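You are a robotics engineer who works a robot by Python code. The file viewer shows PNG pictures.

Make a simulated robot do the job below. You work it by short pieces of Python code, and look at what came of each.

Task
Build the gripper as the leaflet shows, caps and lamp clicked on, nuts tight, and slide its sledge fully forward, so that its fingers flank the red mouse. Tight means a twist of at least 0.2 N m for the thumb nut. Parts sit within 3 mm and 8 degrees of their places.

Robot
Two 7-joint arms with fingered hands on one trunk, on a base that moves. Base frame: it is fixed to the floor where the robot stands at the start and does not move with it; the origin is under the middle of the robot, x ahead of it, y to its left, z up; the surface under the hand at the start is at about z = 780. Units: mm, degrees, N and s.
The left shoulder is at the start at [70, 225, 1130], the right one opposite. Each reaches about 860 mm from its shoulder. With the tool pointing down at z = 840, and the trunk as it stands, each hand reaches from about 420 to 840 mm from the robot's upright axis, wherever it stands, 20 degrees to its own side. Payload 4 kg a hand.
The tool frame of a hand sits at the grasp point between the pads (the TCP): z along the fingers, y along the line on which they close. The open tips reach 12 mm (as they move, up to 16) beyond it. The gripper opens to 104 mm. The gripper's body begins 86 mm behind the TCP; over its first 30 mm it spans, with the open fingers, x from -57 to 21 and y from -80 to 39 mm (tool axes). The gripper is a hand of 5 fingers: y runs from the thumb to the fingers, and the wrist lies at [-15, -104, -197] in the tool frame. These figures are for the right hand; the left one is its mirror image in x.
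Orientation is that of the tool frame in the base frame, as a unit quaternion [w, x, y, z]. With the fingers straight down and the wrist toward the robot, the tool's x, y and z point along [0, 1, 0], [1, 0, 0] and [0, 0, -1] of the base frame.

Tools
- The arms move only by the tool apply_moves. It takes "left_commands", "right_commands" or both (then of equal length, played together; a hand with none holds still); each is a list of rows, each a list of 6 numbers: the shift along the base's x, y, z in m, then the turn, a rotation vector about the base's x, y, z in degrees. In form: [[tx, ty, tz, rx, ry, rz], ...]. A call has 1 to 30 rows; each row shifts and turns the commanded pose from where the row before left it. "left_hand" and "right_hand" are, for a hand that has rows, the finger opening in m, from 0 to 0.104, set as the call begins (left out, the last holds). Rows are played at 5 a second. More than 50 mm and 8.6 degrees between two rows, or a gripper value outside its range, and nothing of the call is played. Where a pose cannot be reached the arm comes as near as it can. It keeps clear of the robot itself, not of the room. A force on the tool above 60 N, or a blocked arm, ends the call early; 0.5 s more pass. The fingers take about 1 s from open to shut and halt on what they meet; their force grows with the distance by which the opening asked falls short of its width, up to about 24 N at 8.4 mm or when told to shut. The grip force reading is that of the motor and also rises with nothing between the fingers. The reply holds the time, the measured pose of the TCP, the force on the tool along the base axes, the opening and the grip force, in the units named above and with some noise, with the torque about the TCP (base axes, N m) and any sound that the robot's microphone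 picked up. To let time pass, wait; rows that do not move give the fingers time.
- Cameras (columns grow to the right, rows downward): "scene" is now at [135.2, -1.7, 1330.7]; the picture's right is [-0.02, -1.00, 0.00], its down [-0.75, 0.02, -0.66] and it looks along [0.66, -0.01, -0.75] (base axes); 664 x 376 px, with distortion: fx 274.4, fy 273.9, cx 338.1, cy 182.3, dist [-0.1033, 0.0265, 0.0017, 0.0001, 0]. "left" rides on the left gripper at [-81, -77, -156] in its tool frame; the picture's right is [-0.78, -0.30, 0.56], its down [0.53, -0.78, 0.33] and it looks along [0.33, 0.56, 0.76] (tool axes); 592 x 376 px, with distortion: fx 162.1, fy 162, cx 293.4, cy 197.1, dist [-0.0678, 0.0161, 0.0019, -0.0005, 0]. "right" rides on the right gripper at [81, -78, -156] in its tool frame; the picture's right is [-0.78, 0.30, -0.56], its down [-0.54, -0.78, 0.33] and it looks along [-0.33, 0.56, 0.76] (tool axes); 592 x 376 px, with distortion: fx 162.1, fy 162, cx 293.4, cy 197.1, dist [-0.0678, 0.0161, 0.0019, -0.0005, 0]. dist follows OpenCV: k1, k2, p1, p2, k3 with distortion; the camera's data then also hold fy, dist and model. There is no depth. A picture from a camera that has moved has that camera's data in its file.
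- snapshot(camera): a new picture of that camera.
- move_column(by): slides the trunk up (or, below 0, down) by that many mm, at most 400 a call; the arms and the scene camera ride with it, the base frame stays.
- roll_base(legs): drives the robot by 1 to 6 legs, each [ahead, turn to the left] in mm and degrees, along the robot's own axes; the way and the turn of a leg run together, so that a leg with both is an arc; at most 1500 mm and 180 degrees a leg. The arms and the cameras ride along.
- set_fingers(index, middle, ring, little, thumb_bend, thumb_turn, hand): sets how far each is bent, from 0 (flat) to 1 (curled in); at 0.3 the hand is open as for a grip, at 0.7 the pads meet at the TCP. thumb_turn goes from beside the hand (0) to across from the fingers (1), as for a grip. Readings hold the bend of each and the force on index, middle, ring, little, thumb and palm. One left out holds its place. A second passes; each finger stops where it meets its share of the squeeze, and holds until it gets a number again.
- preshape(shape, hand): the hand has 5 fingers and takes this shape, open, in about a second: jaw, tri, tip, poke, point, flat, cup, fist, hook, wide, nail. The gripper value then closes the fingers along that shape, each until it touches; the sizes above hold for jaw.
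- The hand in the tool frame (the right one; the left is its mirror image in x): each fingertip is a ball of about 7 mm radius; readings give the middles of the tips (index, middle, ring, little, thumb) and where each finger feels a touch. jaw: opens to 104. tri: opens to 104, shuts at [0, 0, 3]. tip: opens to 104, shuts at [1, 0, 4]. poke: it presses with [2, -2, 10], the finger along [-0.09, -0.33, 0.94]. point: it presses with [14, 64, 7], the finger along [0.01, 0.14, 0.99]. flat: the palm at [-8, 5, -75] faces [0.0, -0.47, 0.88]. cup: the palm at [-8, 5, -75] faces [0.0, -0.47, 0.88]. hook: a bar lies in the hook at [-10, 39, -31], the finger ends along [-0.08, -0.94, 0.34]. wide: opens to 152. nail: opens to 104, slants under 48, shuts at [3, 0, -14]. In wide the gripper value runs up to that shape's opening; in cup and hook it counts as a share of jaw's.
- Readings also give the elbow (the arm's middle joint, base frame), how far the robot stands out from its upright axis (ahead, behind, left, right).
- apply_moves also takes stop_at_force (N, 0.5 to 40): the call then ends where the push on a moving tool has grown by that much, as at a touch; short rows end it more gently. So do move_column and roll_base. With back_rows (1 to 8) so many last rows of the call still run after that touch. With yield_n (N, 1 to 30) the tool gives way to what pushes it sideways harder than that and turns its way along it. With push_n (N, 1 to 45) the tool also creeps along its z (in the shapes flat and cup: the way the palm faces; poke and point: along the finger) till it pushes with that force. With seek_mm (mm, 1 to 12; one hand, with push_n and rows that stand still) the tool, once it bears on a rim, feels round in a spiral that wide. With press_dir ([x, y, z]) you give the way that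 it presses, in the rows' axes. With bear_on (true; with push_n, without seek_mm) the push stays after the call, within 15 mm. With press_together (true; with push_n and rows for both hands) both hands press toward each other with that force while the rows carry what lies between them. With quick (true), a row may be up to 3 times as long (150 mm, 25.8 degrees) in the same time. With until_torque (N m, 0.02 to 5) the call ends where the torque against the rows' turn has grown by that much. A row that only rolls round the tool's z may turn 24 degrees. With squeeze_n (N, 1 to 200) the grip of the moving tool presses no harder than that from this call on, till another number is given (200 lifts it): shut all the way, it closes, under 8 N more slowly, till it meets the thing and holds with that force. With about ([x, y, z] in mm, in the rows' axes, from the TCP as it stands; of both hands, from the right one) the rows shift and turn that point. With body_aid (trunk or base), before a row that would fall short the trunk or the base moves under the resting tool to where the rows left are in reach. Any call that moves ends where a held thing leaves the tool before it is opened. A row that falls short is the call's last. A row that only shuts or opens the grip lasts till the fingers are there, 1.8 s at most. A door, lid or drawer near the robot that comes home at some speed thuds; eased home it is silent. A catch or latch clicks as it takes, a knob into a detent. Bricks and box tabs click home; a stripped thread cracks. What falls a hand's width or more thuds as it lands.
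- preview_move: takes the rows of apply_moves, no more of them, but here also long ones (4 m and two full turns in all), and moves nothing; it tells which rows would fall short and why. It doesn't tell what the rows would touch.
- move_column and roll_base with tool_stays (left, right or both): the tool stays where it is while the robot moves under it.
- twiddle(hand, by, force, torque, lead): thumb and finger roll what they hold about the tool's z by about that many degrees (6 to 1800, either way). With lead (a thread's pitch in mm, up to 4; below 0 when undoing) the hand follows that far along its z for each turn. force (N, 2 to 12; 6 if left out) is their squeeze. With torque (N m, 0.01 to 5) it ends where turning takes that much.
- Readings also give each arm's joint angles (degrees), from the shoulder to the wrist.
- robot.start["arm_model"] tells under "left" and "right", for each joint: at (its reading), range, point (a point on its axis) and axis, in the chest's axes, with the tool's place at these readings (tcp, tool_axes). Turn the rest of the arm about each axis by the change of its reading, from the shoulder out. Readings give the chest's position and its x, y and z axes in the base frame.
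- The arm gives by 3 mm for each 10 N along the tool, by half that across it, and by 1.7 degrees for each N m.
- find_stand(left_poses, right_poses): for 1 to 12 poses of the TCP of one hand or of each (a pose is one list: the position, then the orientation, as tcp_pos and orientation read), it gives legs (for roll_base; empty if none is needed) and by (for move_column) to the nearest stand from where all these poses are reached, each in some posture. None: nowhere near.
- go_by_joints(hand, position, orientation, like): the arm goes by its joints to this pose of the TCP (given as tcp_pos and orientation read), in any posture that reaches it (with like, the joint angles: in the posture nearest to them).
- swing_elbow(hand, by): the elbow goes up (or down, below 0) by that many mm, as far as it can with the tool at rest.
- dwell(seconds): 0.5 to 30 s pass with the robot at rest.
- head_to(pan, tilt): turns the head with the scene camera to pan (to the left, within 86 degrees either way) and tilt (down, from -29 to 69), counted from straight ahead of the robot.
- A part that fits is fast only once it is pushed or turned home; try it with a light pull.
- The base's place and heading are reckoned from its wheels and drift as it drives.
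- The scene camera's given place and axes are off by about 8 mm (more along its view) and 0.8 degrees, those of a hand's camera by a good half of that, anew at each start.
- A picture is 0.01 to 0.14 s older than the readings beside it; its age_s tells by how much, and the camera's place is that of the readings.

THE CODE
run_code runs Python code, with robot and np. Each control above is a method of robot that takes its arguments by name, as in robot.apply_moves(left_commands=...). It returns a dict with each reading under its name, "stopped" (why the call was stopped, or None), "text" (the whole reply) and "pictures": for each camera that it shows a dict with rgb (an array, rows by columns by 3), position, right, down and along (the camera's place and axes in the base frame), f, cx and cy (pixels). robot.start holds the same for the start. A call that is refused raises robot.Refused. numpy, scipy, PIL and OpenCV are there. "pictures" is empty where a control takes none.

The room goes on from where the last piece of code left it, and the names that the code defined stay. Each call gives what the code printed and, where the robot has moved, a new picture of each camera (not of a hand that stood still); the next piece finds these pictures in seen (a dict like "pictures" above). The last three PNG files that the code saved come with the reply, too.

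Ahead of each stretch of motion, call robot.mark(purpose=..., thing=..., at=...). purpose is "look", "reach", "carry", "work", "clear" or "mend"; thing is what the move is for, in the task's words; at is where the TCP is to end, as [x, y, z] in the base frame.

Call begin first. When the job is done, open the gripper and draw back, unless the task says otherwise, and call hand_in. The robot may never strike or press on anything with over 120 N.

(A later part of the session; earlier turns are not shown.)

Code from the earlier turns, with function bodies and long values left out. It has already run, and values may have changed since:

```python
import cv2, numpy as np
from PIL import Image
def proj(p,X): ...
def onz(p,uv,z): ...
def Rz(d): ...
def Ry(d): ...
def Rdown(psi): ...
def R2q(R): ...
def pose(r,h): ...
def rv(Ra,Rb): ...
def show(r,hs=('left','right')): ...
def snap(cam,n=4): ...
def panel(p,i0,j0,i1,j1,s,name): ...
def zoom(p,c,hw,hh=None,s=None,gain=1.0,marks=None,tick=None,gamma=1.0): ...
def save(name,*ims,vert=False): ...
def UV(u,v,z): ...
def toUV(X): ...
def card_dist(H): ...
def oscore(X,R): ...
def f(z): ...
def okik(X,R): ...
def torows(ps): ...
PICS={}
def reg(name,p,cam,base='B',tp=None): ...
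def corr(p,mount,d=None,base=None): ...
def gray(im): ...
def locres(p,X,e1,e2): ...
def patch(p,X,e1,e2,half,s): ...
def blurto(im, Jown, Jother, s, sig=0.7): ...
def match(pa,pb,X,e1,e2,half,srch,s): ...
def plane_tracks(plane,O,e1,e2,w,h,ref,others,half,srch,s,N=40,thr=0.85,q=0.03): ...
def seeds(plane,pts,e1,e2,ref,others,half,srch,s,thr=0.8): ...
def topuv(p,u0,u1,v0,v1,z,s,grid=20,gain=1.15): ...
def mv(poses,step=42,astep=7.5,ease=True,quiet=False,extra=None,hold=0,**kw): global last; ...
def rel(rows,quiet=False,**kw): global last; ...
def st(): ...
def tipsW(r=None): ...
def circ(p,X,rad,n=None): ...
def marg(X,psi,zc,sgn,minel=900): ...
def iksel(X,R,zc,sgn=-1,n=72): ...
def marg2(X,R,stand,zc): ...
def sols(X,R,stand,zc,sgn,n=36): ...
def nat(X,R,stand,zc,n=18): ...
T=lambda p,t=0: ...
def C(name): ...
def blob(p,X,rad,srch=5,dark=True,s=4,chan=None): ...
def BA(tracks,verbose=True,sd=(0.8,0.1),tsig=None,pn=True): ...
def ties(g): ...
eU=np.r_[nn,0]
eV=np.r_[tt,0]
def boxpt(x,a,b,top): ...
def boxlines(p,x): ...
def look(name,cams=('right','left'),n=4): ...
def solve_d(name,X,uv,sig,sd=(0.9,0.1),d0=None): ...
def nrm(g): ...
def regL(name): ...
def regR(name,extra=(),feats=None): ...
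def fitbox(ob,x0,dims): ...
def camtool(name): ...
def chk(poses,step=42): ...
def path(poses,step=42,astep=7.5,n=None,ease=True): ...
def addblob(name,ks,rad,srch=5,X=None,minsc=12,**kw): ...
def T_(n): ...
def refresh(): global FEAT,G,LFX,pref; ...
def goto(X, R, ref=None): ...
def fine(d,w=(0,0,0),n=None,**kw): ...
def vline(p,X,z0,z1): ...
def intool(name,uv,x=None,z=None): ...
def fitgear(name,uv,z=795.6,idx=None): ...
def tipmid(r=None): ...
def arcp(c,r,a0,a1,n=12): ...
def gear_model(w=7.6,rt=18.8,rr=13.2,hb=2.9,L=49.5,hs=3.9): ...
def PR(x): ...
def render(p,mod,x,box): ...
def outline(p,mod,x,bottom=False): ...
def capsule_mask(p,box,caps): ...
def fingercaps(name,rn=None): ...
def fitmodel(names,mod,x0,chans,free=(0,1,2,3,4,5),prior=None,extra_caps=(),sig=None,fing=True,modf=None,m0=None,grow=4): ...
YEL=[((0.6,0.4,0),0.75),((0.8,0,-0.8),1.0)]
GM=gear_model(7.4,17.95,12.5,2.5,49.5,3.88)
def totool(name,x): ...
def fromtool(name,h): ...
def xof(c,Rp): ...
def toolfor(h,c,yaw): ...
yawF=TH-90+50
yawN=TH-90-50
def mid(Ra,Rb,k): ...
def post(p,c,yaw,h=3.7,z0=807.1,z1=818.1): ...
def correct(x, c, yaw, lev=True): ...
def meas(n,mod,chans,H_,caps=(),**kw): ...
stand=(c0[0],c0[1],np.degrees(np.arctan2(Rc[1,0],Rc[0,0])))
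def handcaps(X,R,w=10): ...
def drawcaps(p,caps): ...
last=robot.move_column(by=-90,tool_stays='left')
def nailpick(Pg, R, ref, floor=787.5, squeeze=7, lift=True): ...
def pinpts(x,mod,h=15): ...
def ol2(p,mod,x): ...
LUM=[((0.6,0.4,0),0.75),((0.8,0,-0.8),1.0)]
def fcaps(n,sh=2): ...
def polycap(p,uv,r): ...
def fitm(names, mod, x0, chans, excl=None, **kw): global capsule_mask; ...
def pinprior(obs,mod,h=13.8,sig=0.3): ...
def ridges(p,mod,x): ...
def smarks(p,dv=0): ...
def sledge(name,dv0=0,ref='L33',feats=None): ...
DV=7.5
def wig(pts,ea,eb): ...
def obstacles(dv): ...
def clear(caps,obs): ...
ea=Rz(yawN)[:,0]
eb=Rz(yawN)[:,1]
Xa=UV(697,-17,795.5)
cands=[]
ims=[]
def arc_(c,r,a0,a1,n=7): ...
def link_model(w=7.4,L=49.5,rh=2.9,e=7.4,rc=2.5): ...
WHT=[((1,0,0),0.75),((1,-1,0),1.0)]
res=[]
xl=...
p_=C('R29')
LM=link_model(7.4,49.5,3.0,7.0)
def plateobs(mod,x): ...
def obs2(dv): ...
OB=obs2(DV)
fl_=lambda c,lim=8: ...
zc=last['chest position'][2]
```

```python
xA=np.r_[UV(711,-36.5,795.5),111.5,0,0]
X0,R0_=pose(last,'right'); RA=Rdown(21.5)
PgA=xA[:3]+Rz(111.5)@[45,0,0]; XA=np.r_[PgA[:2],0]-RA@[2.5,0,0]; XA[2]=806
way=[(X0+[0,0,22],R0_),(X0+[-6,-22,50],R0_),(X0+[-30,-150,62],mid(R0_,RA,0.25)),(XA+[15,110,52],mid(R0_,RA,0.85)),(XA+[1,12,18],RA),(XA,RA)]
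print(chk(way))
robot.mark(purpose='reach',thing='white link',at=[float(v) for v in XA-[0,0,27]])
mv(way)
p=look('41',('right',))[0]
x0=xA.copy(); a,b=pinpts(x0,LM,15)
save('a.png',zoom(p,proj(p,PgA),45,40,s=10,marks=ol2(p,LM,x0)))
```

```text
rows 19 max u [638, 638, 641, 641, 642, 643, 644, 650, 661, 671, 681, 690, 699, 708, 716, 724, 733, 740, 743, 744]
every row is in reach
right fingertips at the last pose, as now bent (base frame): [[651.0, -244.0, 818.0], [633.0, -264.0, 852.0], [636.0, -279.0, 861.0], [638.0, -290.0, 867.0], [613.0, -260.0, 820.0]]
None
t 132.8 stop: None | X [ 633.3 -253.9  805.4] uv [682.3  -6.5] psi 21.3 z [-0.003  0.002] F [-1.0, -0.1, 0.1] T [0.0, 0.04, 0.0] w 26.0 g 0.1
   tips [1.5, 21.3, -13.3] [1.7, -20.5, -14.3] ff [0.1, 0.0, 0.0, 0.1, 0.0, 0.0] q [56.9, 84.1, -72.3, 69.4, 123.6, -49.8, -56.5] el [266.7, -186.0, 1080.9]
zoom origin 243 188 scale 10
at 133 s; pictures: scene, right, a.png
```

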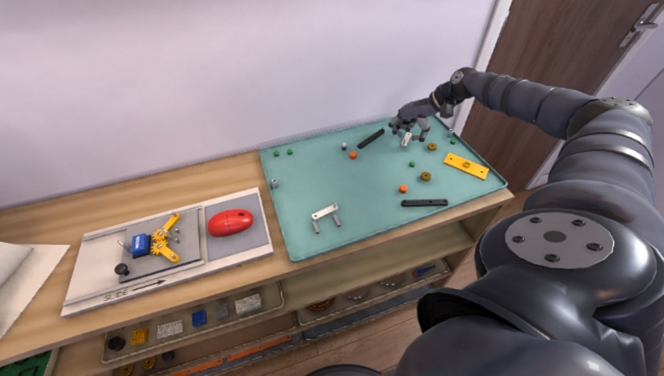

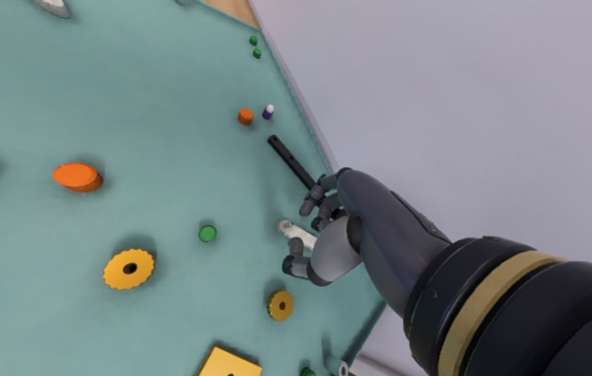

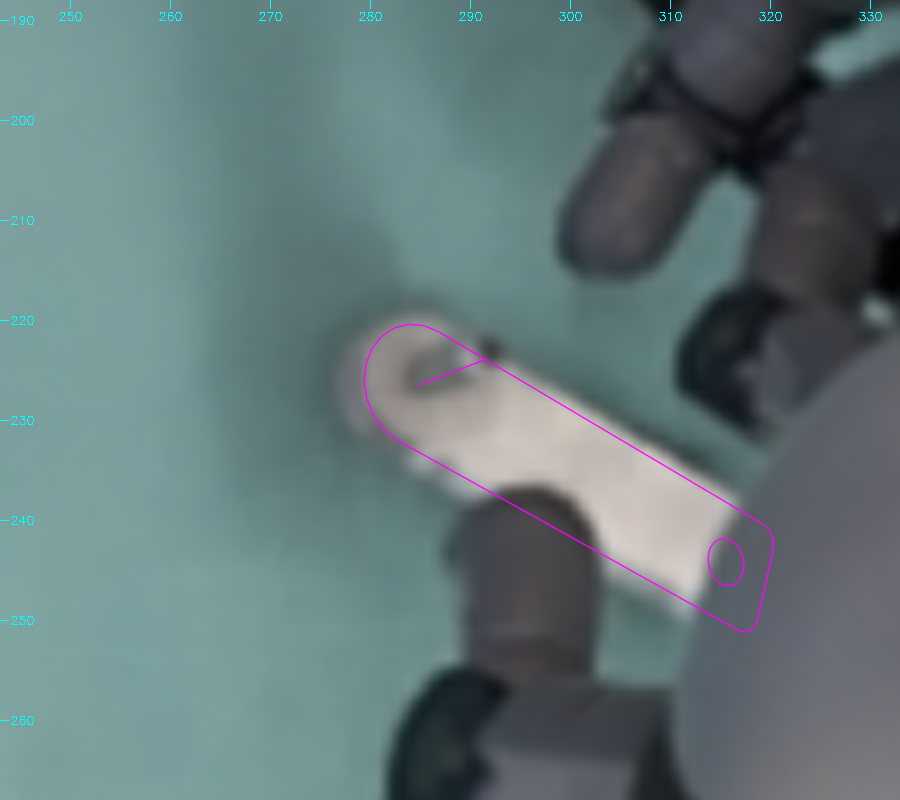

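```python
x41=fitmodel(['R41'],LM,xA,WHT,free=(0,1),extra_caps=[(a,b,3.2)])
def npick(Pg,R,ref,floor=787.5,squeeze=6,push=5,nrow=6):
    tm=tipmid(); Xg=np.r_[Pg[:2],floor+5.5]-R@tm; d,w=goto(Xg,R,ref); print('move',np.round(d,1),np.round(w,1))
    dz=d[2]+6
    rel([[d[0]*0.6,d[1]*0.6,dz*0.25,*(w*0.6)],[d[0]*0.4,d[1]*0.4,dz*0.35,*(w*0.4)],[0,0,dz*0.4,0,0,0]]+[[0,0,-2.5,0,0,0]]*4,stop_at_force=2.5)
    if not last['stopped']: print('NO CONTACT'); return False
    print('   tips z',np.round([t[2] for t in tipsW()],1))
    if max(t[2] for t in tipsW())>floor+9.5: print('HIGH CONTACT'); return False
    rel([[0,0,0,0,0,0]]*nrow,right_hand=0.0,squeeze_n=squeeze,push_n=push,press_dir=[0,0,-1]); return True
PgA=x41[:3]+Rz(111.5)@[45,0,0]
ok=npick(PgA,RA,'R41')
if ok:
    robot.mark(purpose='carry',thing='white link',at=[float(v) for v in UV(518,583,803)])
    rel([[0,0,4,0,0,0],[0,0,6,0,0,0],[0,0,8,0,0,0],[0,0,6,0,0,0]])
p=look('42',('right',))[0]
Xc_,Rc_=camtool('R42'); x0=np.r_[Xc_+Rc_@[2.5-45,-1,-13.6],111.5,0,0]
save('a.png',zoom(p,(297,232),32,28,s=13,gain=1.2,marks=ol2(p,LM,x0)))
```

```text
fit ['R41'] uv [712.03 -36.07 795.5 ] yaw,rx,ry [111.5   0.    0. ] se [0.34 0.54] m [] cost 11.4
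move [  0.7   2.2 -24.4] [-0.1 -0.3  0.1]
t 135.1 stop: stopped in row 7 (right hand): the force on the tool changed by as much as was asked; the commanded pose now lies on the row's line, as far along as the tool got | X [ 635.7 -251.   778.3] uv [683.5  -2.9] psi 21.3 z [-0.004  0.001] F [-0.3, 0.0, -0.1] T [0.04, -0.02, 0.0] w 26.5 g 0.0
   tips [2.2, 21.4, -13.9] [1.7, -20.5, -14.3] ff [0.5, 0.0, 0.0, 0.0, 0.0, 0.1] q [54.1, 82.3, -72.8, 68.0, 125.6, -46.9, -58.9] el [273.7, -187.1, 1075.6]
   >> right_touch: [[5.7, 16.0, -7.0], -, -, -, -]
   >> stopped in row 7 (right hand): the force on the tool changed by as much as was asked; the commanded pose now lies on the row's line, as far along as the tool got
   tips z [792.1 792.7]
t 137.8 stop: None | X [ 635.6 -251.4  777.9] uv [683.5  -3.3] psi 21.3 z [-0.001  0.003] F [-0.7, -0.6, 4.1] T [0.03, -0.04, -0.01] w 11.2 g 6.5
   tips [3.4, 11.6, -13.7] [2.5, -14.3, -14.9] ff [10.3, 0.0, 0.1, 0.0, 6.8, 0.0] q [53.8, 82.2, -72.7, 67.8, 126.0, -46.8, -59.3] el [273.7, -187.1, 1075.6]
   >> right_touch: [[3.2, 10.0, -9.9], -, -, -, [2.1, -7.8, -13.7]]
t 139.0 stop: None | X [ 634.5 -251.6  800.2] uv [682.6  -3.9] psi 21.3 z [-0.006 -0.001] F [0.1, -0.8, -1.2] T [0.0, 0.0, 0.01] w 10.6 g 6.1
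   tips [3.4, 11.6, -13.7] [2.5, -14.3, -14.9] ff [5.6, 0.0, 0.0, 0.0, 5.7, 0.0] q [55.5, 83.9, -71.5, 69.8, 123.5, -49.1, -56.4] el [267.7, -185.7, 1083.2]
   >> right_touch: [[2.1, 7.1, -11.0], -, -, -, [1.7, -8.2, -12.6]]
zoom origin 265 204 scale 13
at 139 s; pictures: scene, right, a.png
```

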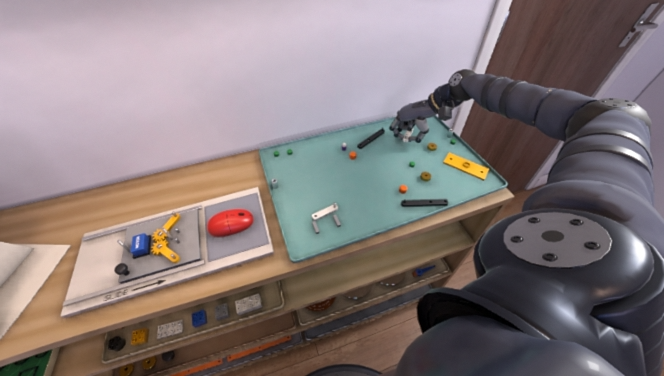

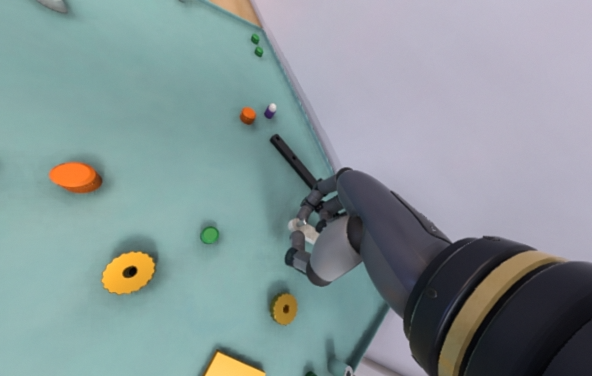

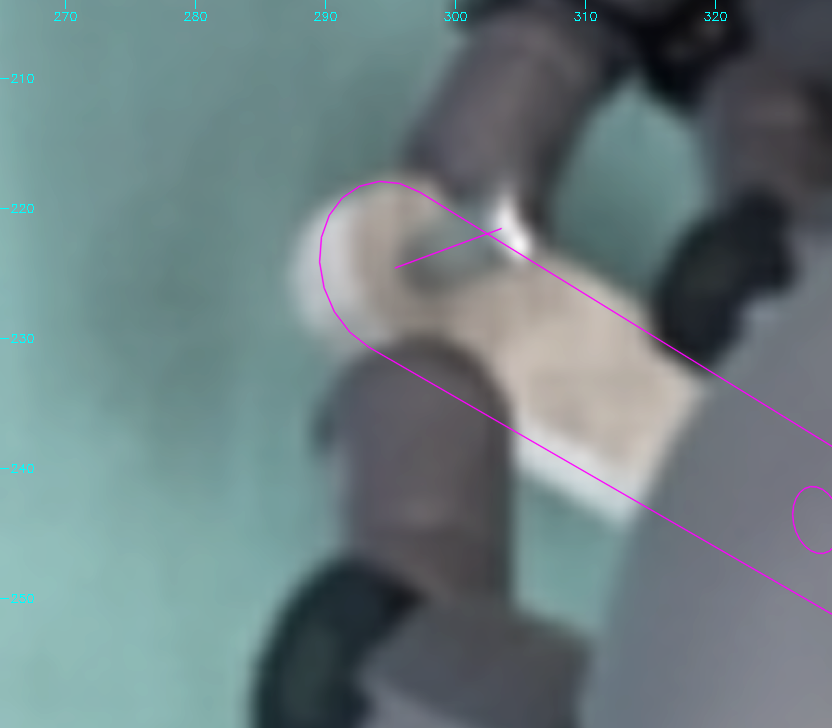

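```python
X0,R0_=pose(last,'right'); Rn=Rdown(yawN+270)
pinN=UV(553.1,605.1+DV,820.1)
hin=np.array([2.5-46,-1,-15.])
Xn=pinN+[0,0,8+12]-Rn@hin
way=[(X0+[3,15,28],R0_),(X0+[20,130,62],mid(R0_,Rn,0.2)),(Xn+[-22,-130,45],mid(R0_,Rn,0.85)),(Xn+[-2,-14,24],Rn),(Xn+[0,0,7],Rn),(Xn,Rn)]
print(Xn,chk(way,36))
mv(way,step=36)
p,q=look('43'); q=regL('L43'); p=regR('R43'); print(sledge('L43',DV))
Xc_,Rc_=camtool('R43'); x0=np.r_[Xc_+Rc_@hin,yawN,0,0]
save('a.png',zoom(p,(300,235),36,30,s=12,gain=1.3,marks=ol2(p,LM,x0)+[proj(p,pinN)]))
save('b.png',zoom(q,proj(q,x0[:3]+20*ea),40,45,s=10,gain=1.3,marks=ol2(q,LM,x0)+[proj(q,pinN)]))
```

```text
rows 21 max u [745, 744, 740, 735, 728, 719, 709, 698, 686, 674, 661, 653, 652, 651, 650, 649, 646, 644, 643, 641, 639, 639]
every row is in reach
right fingertips at the last pose, as now bent (base frame): [[689.0, 367.0, 839.0], [706.0, 358.0, 884.0], [722.0, 360.0, 890.0], [734.0, 363.0, 895.0], [699.0, 343.0, 840.0]]
[696.32186169 356.84033563 825.1       ] None
t 143.5 stop: None | X [696.2 356.7 822.9] uv [519.1 585.2] psi 109.1 z [0.002 0.002] F [0.0, 0.6, 0.0] T [0.0, 0.01, 0.02] w 9.9 g 6.6
   tips [4.1, 10.9, -15.1] [2.5, -14.3, -14.9] ff [5.9, 0.0, 0.0, 0.1, 5.8, 0.0] q [70.9, 19.4, -75.7, 78.9, 102.6, -73.9, -60.5] el [540.4, 29.0, 1007.6]
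   >> right_touch: [[1.9, 6.4, -10.9], -, -, -, [1.8, -9.5, -14.3]]
reg L43 n 46 inl 42 med 0.11 d [-0.46 -0.43  0.32 -0.04  0.04  0.05]
reg R43 n 1 inl 1 med 0.14 d [ 0.46 -0.72 -0.58 -0.05 -0.01 -0.02]
   err [0.14]
   text score 0.99 du -0.27 dv 7.72
   knob score 0.94 du -0.03 dv 7.04
   frame score 0.92 du -0.27 dv 8.38
   gear score 0.88 du -0.43 dv 7.52
   knobfoot score 0.99 du 0.24 dv 7.45
[-0.14756542  7.58370977]
zoom origin 264 205 scale 12
zoom origin 469 132 scale 10
at 143 s; pictures: scene, right, a.png, b.png
```

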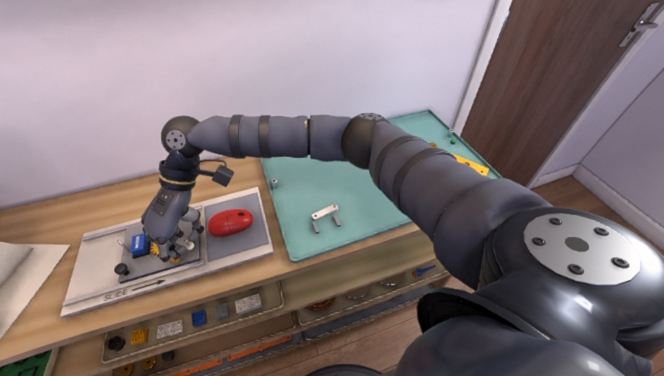

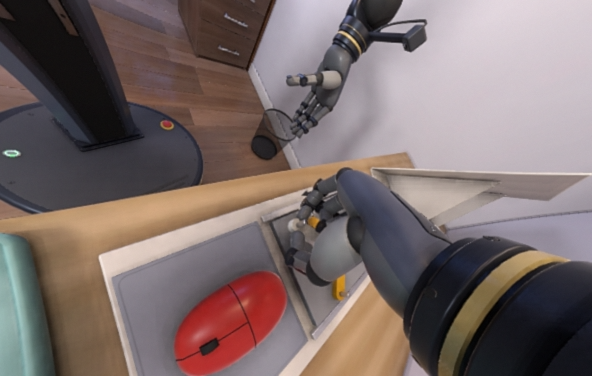

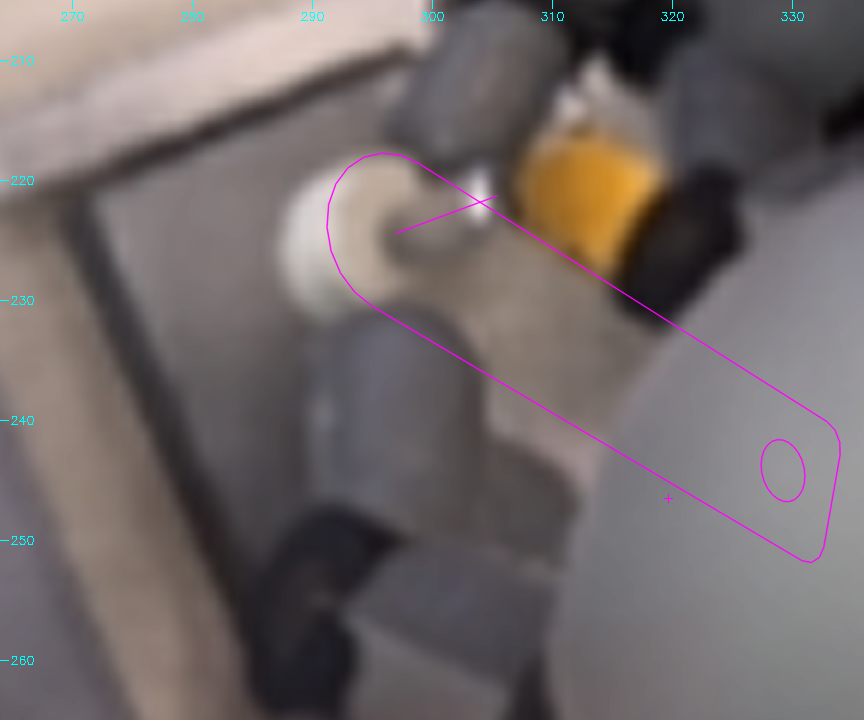

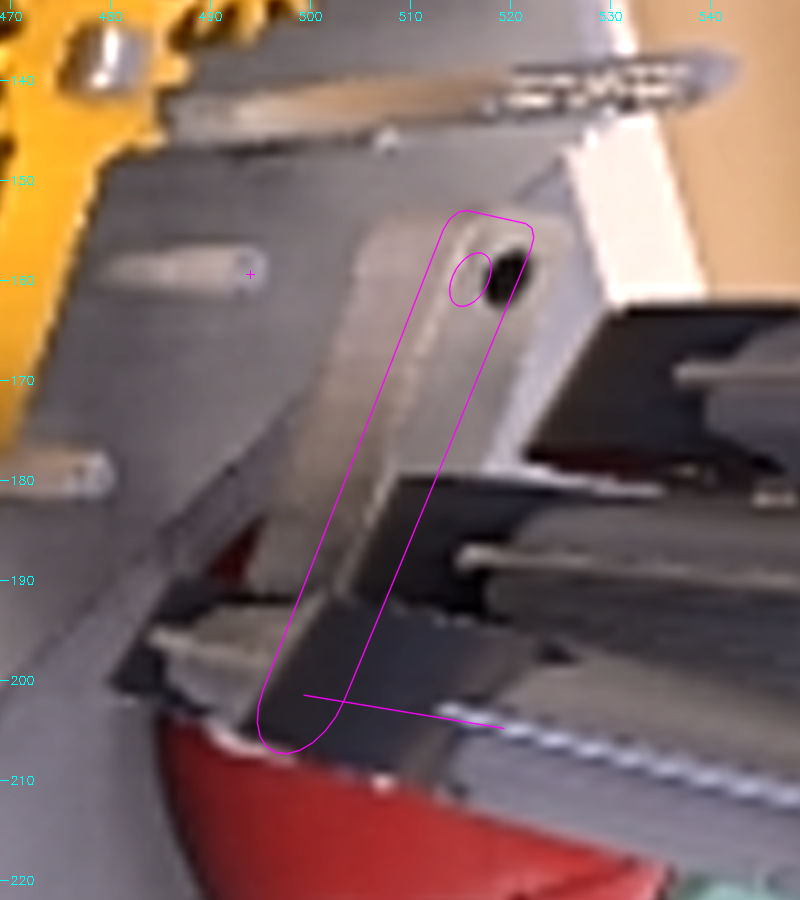

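```python
im=[np.array(topuv(C(n),460,680,370,670,796,3)) for n in ('R43','R40','R20')]
Image.fromarray(np.vstack(im[:2])).save('a.png'); Image.fromarray(im[2]).save('b.png')
```

```text
at 143 s; pictures: a.png, b.png
```

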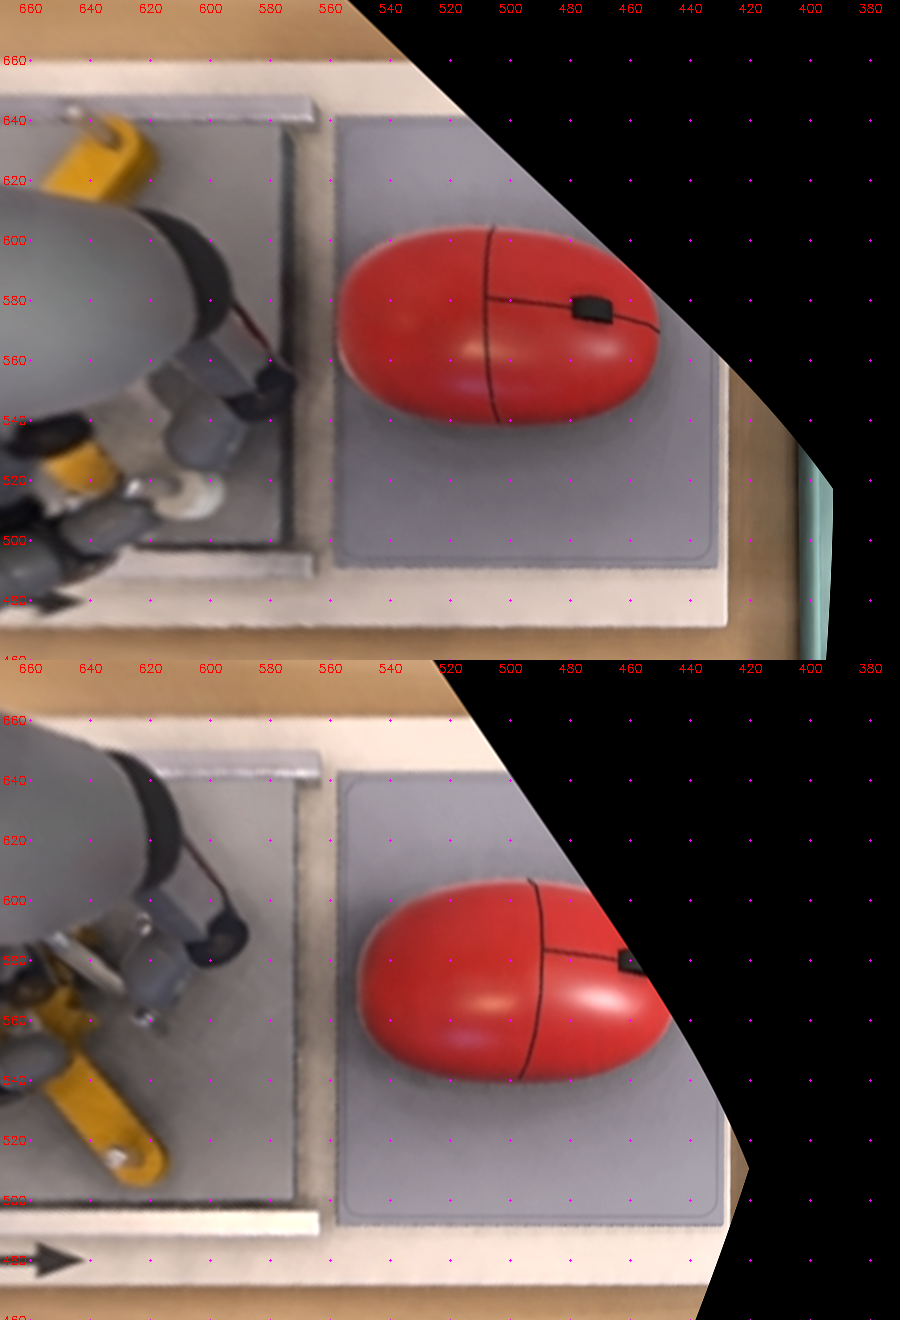

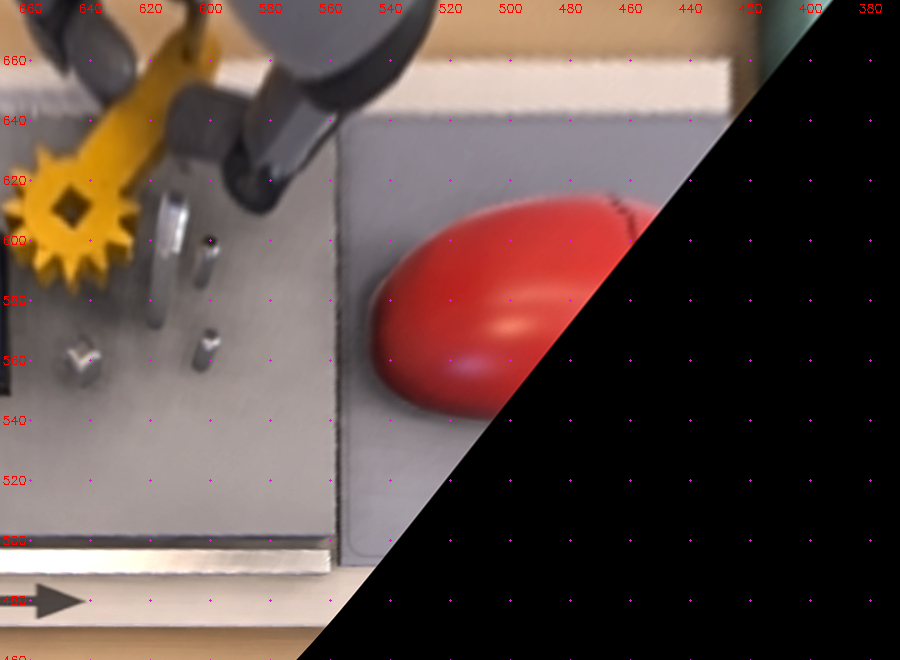

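```python
cand=[(UV(491,556,796.3),5.5),(UV(642.5,556,796.3),5.5),(UV(491.5,431,796.3),5.5),(UV(642,431,796.3),6),(UV(471.5,428,795.7),6),(UV(660,428,795.7),6),(UV(478,643,795.7),9)]
for ref in ('R37','R38','R40','R21','R22','R26'):
    o=[]
    for Xf,half in cand:
        try: m=match(C(ref),C('R43'),Xf,eU,eV,half,4,2)
        except Exception: m=None
        o.append('-' if not m else '%.2f(%.1f,%.1f)'%(m[0],(m[1]-Xf)@eU,(m[1]-Xf)@eV))
    print(ref,o)
```

```text
R37 ['0.99(-0.5,-2.1)', '0.99(-0.9,0.0)', '-', '-', '-', '-', '-']
R38 ['0.99(-0.6,-1.5)', '0.99(-0.5,-0.7)', '-', '-', '-', '-', '-']
R40 ['0.98(-0.5,-2.1)', '1.00(-1.5,0.3)', '-', '-', '-', '-', '-']
R21 ['0.91(0.8,-1.1)', '-', '-', '-', '-', '-', '-']
R22 ['0.77(0.1,-1.5)', '0.88(-1.4,-1.5)', '-', '-', '-', '-', '-']
R26 ['0.94(-0.3,-2.0)', '0.99(-0.5,-0.6)', '-', '-', '-', '-', '-']
at 143 s; pictures: none, as the robot has not moved
```

```python
p,q=C('R43'),C('L43')
def ptprior(obs):
    # obs: (picture, point in the part's frame, pixel, sigma)
    def f(x):
        R=PR(x); return np.concatenate([(proj(C(k),x[:3]+R@np.array(P_,float))-uv)/sg for k,P_,uv,sg in obs])
    return f
def lineres(p,A,B,uv):
    a,b=proj(p,A),proj(p,B); n=np.array([-(b-a)[1],(b-a)[0]]); n/=np.linalg.norm(n); return (np.array(uv)-a)@n
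hb=blob(q,onz(q,(519.6,159.8),840),2.9); print(hb, proj(q,hb[0]), toUV(q['position']))
exL=[[(530,162),(560,160),(560,225),(470,225),(478,198),(486,189),(493,191),(502,191),(508,179),(520,179)],[(486,180),(497,180),(493,192),(486,192)],[(470,130),(545,130),(545,150),(470,150)]]
exR=[[(289,234),(294,230),(301,229),(306,240),(306,270),(284,270)],[(309,262),(313,241),(319,233),(314,229),(306,223),(306,217),(296,218),(294,205),(345,205),(345,262)]]
x0=np.r_[onz(q,(519.6,159.8),840),yawN,0,0]; a,b=pinpts(x0,LM,15)
pr=ptprior([('L43',(0,0,0),proj(q,hb[0]),0.12),('R43',(49.5,0,13.8),(303.9,221.6),0.5),('R43',(49.5,0,0),(298.0,224.2),0.5)])
x43=fitm(['R43','L43'],LM,x0,[((0.5,0.5,0),0.75)],excl={'L43':exL,'R43':exR},fing=False,prior=pr,extra_caps=[(a,b,2.5)])
print(totool('R43',x43))
save('a.png',zoom(p,(300,235),36,30,s=12,gain=1.3,marks=ol2(p,LM,x43)+outline(p,LM,x43,True)))
save('b.png',zoom(q,(508,175),30,36,s=13,gain=1.3,marks=outline(q,LM,x43,True)+[proj(q,pinN)]))
```

```text
(array([737.41852786, 369.08270126, 840.        ]), np.float32(78.39779)) [519.68118451 159.74224016] [338.38488588 800.7329181  964.59725142]
fit ['R43', 'L43'] uv [552.67 611.91 840.17] yaw,rx,ry [-161.7   -0.2   -2.5] se [0.34 0.62 0.32 1.02 1.58 0.77] m [] cost 48.6
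(array([-43.66474619,  -1.69040771, -17.21315203]), array([[ 0.9991479 ,  0.01389313,  0.03886445],
       [ 0.01314028, -0.99972233,  0.01955998],
       [ 0.03912541, -0.01903262, -0.99905303]]))
zoom origin 264 205 scale 12
zoom origin 478 139 scale 13
at 143 s; pictures: a.png, b.png
```

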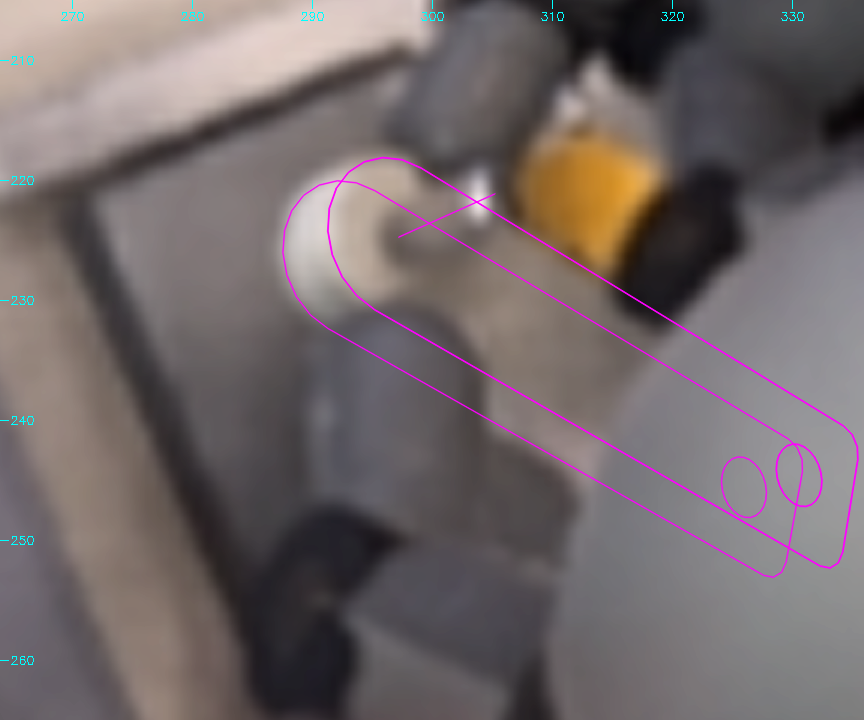

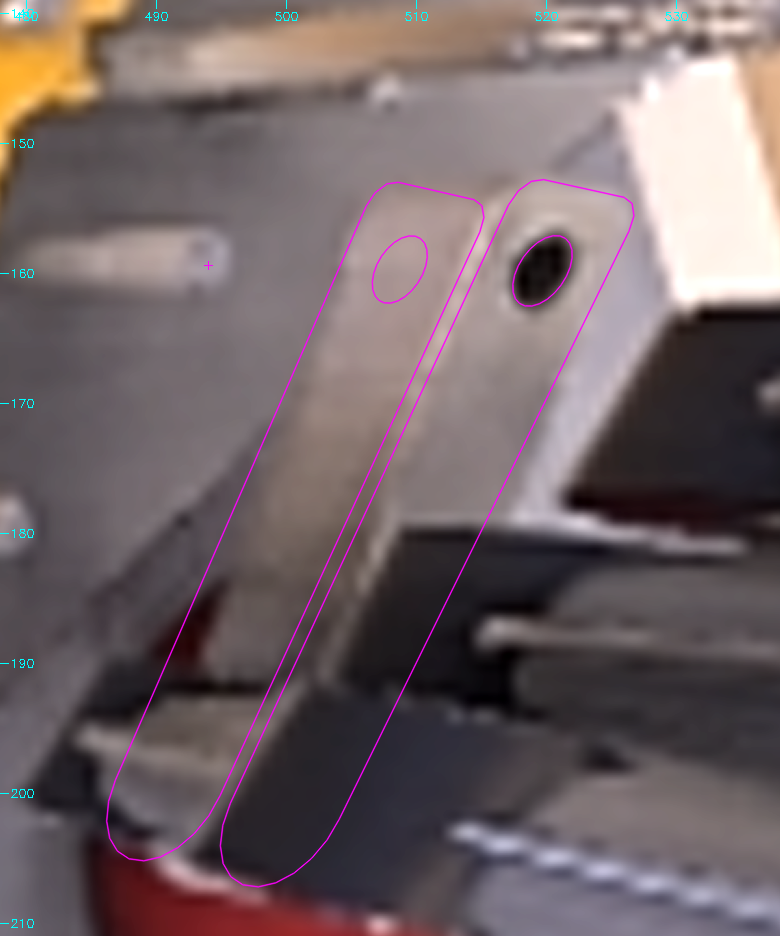

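```python
pinN=onz(q,(493.8,158.8),820.1); print(toUV(pinN))
pinN=0.5*pinN+0.5*UV(553.1,605.1+DV,820.1); print(toUV(pinN))
H=totool('R43',x43)
X0,R0_=pose(last,'right'); ab=[float(v) for v in x43[:3]+PR(x43)@[0,0,-8]-X0]
Rt_=Rz(yawN)@Ry(-1.5); w=rv(PR(x43),Rt_); hbm=x43[:3]+PR(x43)@[0,0,-8]; d=pinN-hbm; print(d,w)
rel([[d[0]*.5,d[1]*.5,-3,*(w*.5)],[d[0]*.5,d[1]*.5,-3,*(w*.5)],[0,0,d[2]+6+2.5,0,0,0]]+[[0,0,-2,0,0,0]]*3,about=ab,stop_at_force=2.5)
p,q=look('44'); q=regL('L44'); p=regR('R44'); print(sledge('L44',DV))
x0=fromtool('R44',H); print(toUV(x0[:3]),x0[3:])
save('a.png',zoom(p,(300,235),36,30,s=12,gain=1.3,marks=ol2(p,LM,x0)))
save('b.png',zoom(q,(492,175),30,36,s=13,gain=1.4,marks=outline(q,LM,x0,True)+[proj(q,pinN)]))
```

```text
[553.16098168 613.56133288 820.1       ]
[553.13049084 613.08066644 820.1       ]
[  0.51168815   0.95660101 -12.07280299] [-0.25834186  3.89924946  0.40695924]
t 145.0 stop: None | X [697.1 359.7 812. ] uv [518.8 588.4] psi 109.3 z [-0.065 -0.001] F [0.2, 0.0, 1.0] T [-0.02, 0.01, 0.01] w 9.9 g 6.0
   tips [4.1, 10.9, -15.1] [2.5, -14.3, -14.9] ff [5.7, 0.1, 0.0, 0.1, 5.7, 0.0] q [70.8, 17.2, -77.2, 73.7, 105.8, -75.3, -62.8] el [544.3, 42.6, 1008.1]
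   >> right_touch: [[2.3, 5.6, -11.6], -, -, -, [2.1, -9.0, -14.1]]
reg L44 n 46 inl 42 med 0.11 d [-0.97 -0.34  0.48 -0.04 -0.02  0.09]
reg R44 n 1 inl 1 med 0.14 d [-0.61 -0.59 -0.68 -0.05  0.03  0.02]
   err [0.14]
   text score 1.00 du 0.05 dv 7.59
   knob score 0.94 du 0.04 dv 7.00
   frame score 0.91 du 0.08 dv 7.90
   gear score 0.83 du -0.10 dv 7.26
   knobfoot score 0.98 du 0.28 dv 7.40
[0.06645402 7.49318465]
[553.68391733 614.21247713 827.06524659] [-161.36522326   -0.3774403     1.26823748]
zoom origin 264 205 scale 12
zoom origin 462 139 scale 13
at 145 s; pictures: scene, right, a.png, b.png
```

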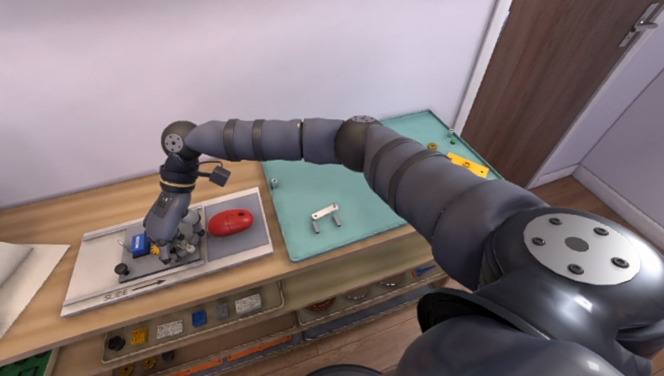

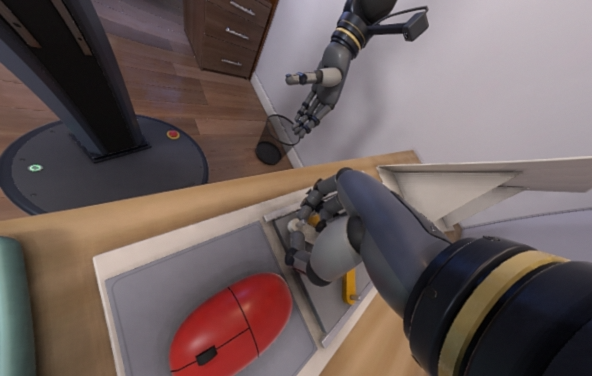

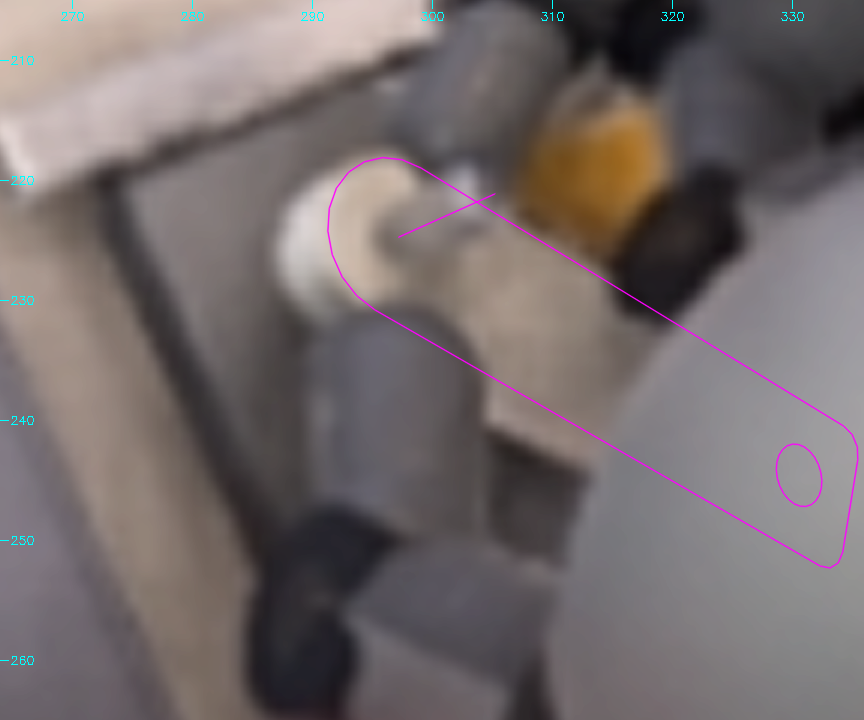

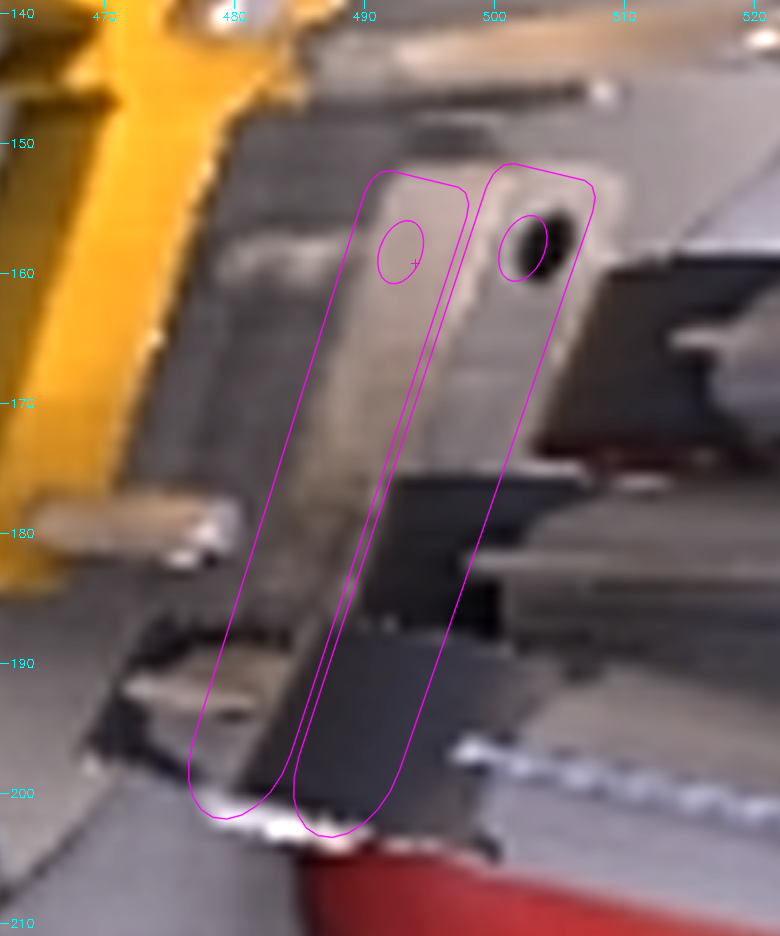

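```python
hb=blob(q,onz(q,(503.9,157.9),828.1),2.9); print(toUV(hb[0]), proj(q,hb[0]))
print('pin by L43',toUV(onz(C('L43'),(493.8,158.8),820.1)),'hole-pin (along,lat)',np.array([ea,eb])@(hb[0]-pinN))
for z in (827.5,828.6): print(z,np.array([ea,eb])@(onz(q,proj(q,hb[0]),z)-pinN))
save('a.png',zoom(C('L43'),(489,159),14,9,s=30,gain=1.2,marks=[proj(C('L43'),pinN+[0,0,-k]+0*eU) for k in (0,13)]+[proj(C('L43'),pinN+np.c_[arc_((0,0),2.5,0,360,25),np.full(25,-k)]) for k in (0.,13.)]),
 zoom(q,(489,159),14,9,s=30,gain=1.2,marks=[proj(q,pinN+np.c_[arc_((0,0),2.5,0,360,25),np.full(25,-k)]) for k in (0.,13.)]),vert=True)
```

```text
[554.46504728 613.63955958 828.1       ] [504.05723339 157.98236564]
pin by L43 [553.16098168 613.56133288 820.1       ] hole-pin (along,lat) [-1.38157913  0.42969936]
827.5 [-1.58175899  1.67154223]
828.6 [-1.21476258 -0.6051697 ]
zoom origin 475 150 scale 30
zoom origin 475 150 scale 30
at 145 s; pictures: a.png
```

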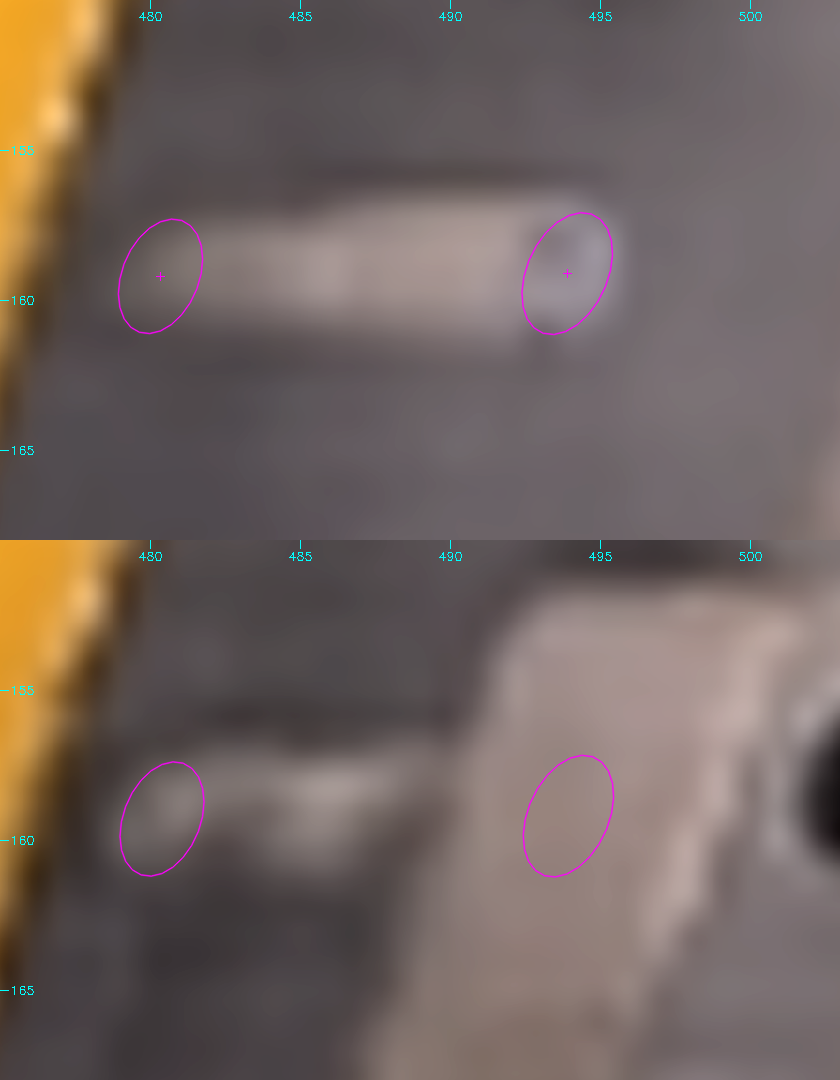

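```python
def R6(v): return [float(a) for a in v]+[0,0,0]
ez_=np.array([0,0,1.])
rel([R6(0.8*ea-0.2*eb-0.5*ez_),R6(0.7*ea-0.1*eb-0.7*ez_),R6(0.3*ea-1.0*ez_),R6(-1.5*ez_),R6(-1.5*ez_)],stop_at_force=2.5)
p,q=look('45'); q=regL('L45'); p=regR('R45'); print(sledge('L45',DV))
x0=fromtool('R45',H); print(toUV(x0[:3]),x0[3:])
save('a.png',zoom(p,(300,235),36,30,s=12,gain=1.3,marks=ol2(p,LM,x0)))
save('b.png',zoom(q,(490,175),30,36,s=13,gain=1.4,marks=outline(q,LM,x0,True)+[proj(q,pinN+[0,0,k]) for k in (8,4,0,-5)]))
```

```text
t 146.4 stop: None | X [695.3 358.3 807. ] uv [517.7 586.4] psi 109.3 z [-0.065 -0.001] F [0.5, 0.1, 0.5] T [0.0, -0.02, -0.02] w 9.8 g 6.2
   tips [4.1, 10.9, -15.1] [2.5, -14.3, -14.9] ff [5.6, 0.0, 0.0, 0.0, 5.8, 0.0] q [70.3, 17.4, -77.2, 73.8, 105.4, -75.0, -63.0] el [543.0, 41.2, 1004.0]
   >> right_touch: [[2.9, 6.2, -13.0], -, -, -, [3.1, -9.2, -14.1]]
reg L45 n 45 inl 42 med 0.10 d [-0.95 -0.37  0.49 -0.04 -0.01  0.09]
   text score 1.00 du 0.06 dv 7.59
   knob score 0.94 du 0.05 dv 7.01
   frame score 0.92 du 0.18 dv 7.82
   gear score 0.83 du -0.10 dv 7.32
   knobfoot score 0.99 du 0.21 dv 7.43
[0.12093245 7.50997622]
[553.11129699 614.63327379 821.36688052] [-161.36699478   -0.37121318    1.26422331]
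zoom origin 264 205 scale 12
zoom origin 460 139 scale 13
at 146 s; pictures: scene, right, a.png, b.png
```

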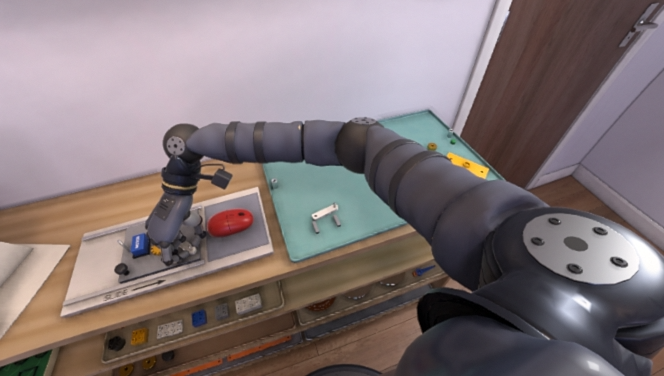

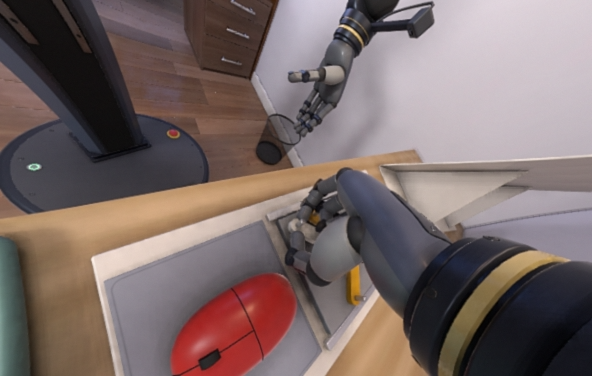

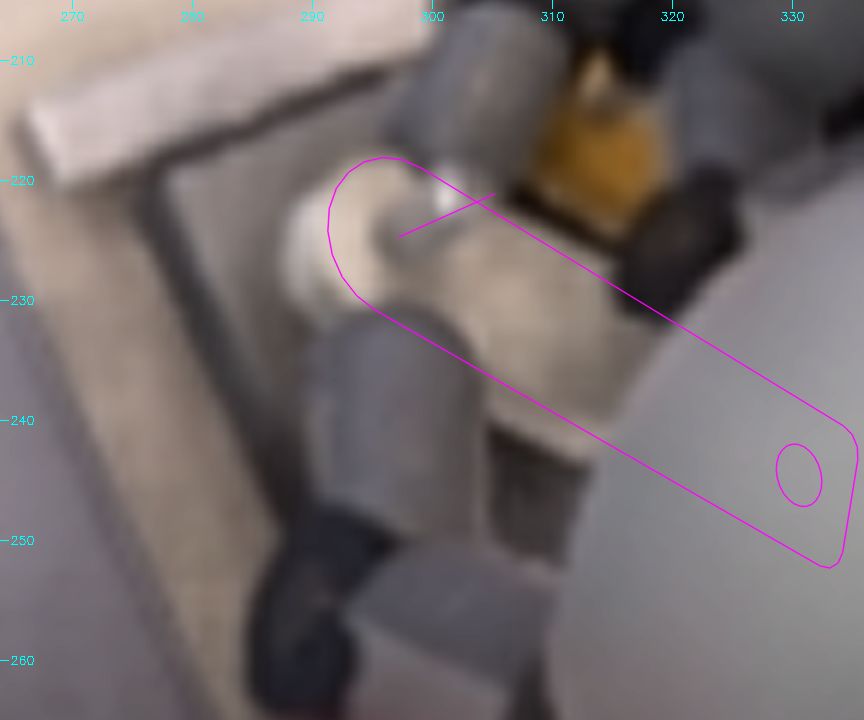

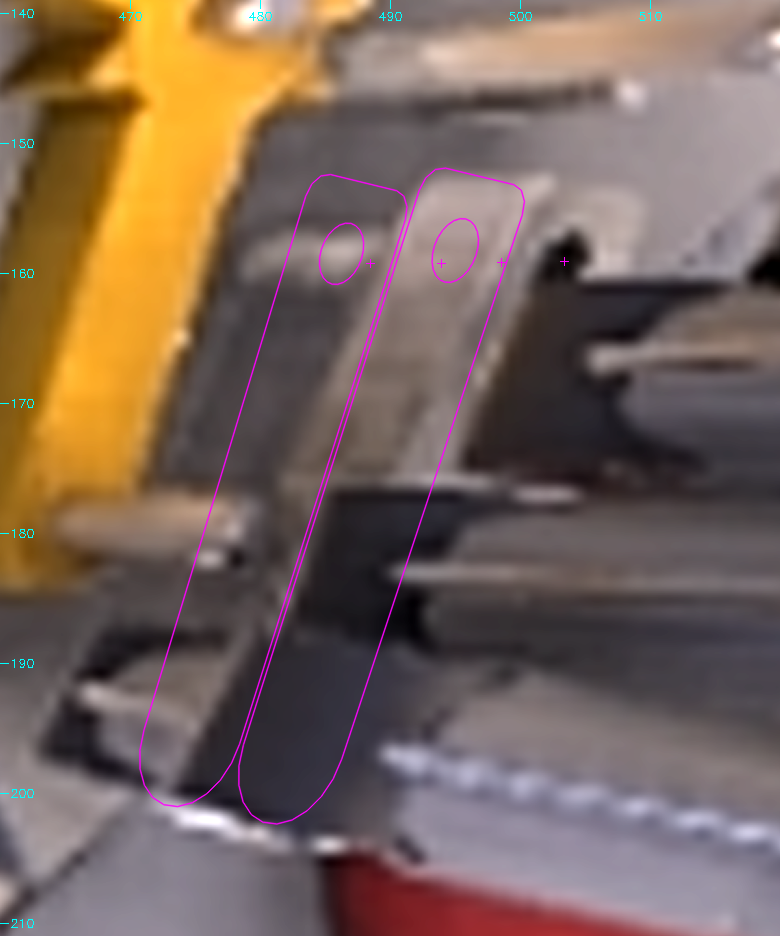

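```python
rel([R6(0.2*ea+0.4*eb-1.5*ez_),R6(0.2*ea+0.4*eb-1.5*ez_)]+[R6(-1.5*ez_)]*4,stop_at_force=2.5)
q=look('46',('left',))[0]; q=regL('L46')
a=zoom(q,(490,175),30,36,s=11,gain=1.4,marks=[proj(q,pinN+[0,0,k]) for k in (8,4,0,-5)])
save('a.png',a)
```

```text
t 148.3 stop: stopped in row 6 (right hand): the force on the tool changed by as much as was asked; the commanded pose now lies on the row's line, as far along as the tool got | X [695.2 356.5 799.6] uv [518.2 584.7] psi 109.3 z [-0.065 -0.001] F [0.6, -0.7, 1.4] T [0.05, -0.01, 0.0] w 10.0 g 6.0
   tips [4.1, 10.9, -15.1] [2.5, -14.3, -14.9] ff [6.7, 0.9, 0.0, 0.0, 6.3, 0.1] q [69.5, 17.5, -77.2, 73.7, 105.0, -74.7, -63.6] el [540.8, 41.3, 998.0]
   >> right_touch: [[2.0, 5.6, -12.1], [-13.3, 29.7, -27.4], -, -, [3.5, -9.5, -14.7]]
   >> stopped in row 6 (right hand): the force on the tool changed by as much as was asked; the commanded pose now lies on the row's line, as far along as the tool got
reg L46 n 45 inl 41 med 0.12 d [-0.71 -0.37  0.41 -0.04  0.02  0.07]
zoom origin 460 139 scale 11
at 148 s; pictures: scene, right, a.png
```

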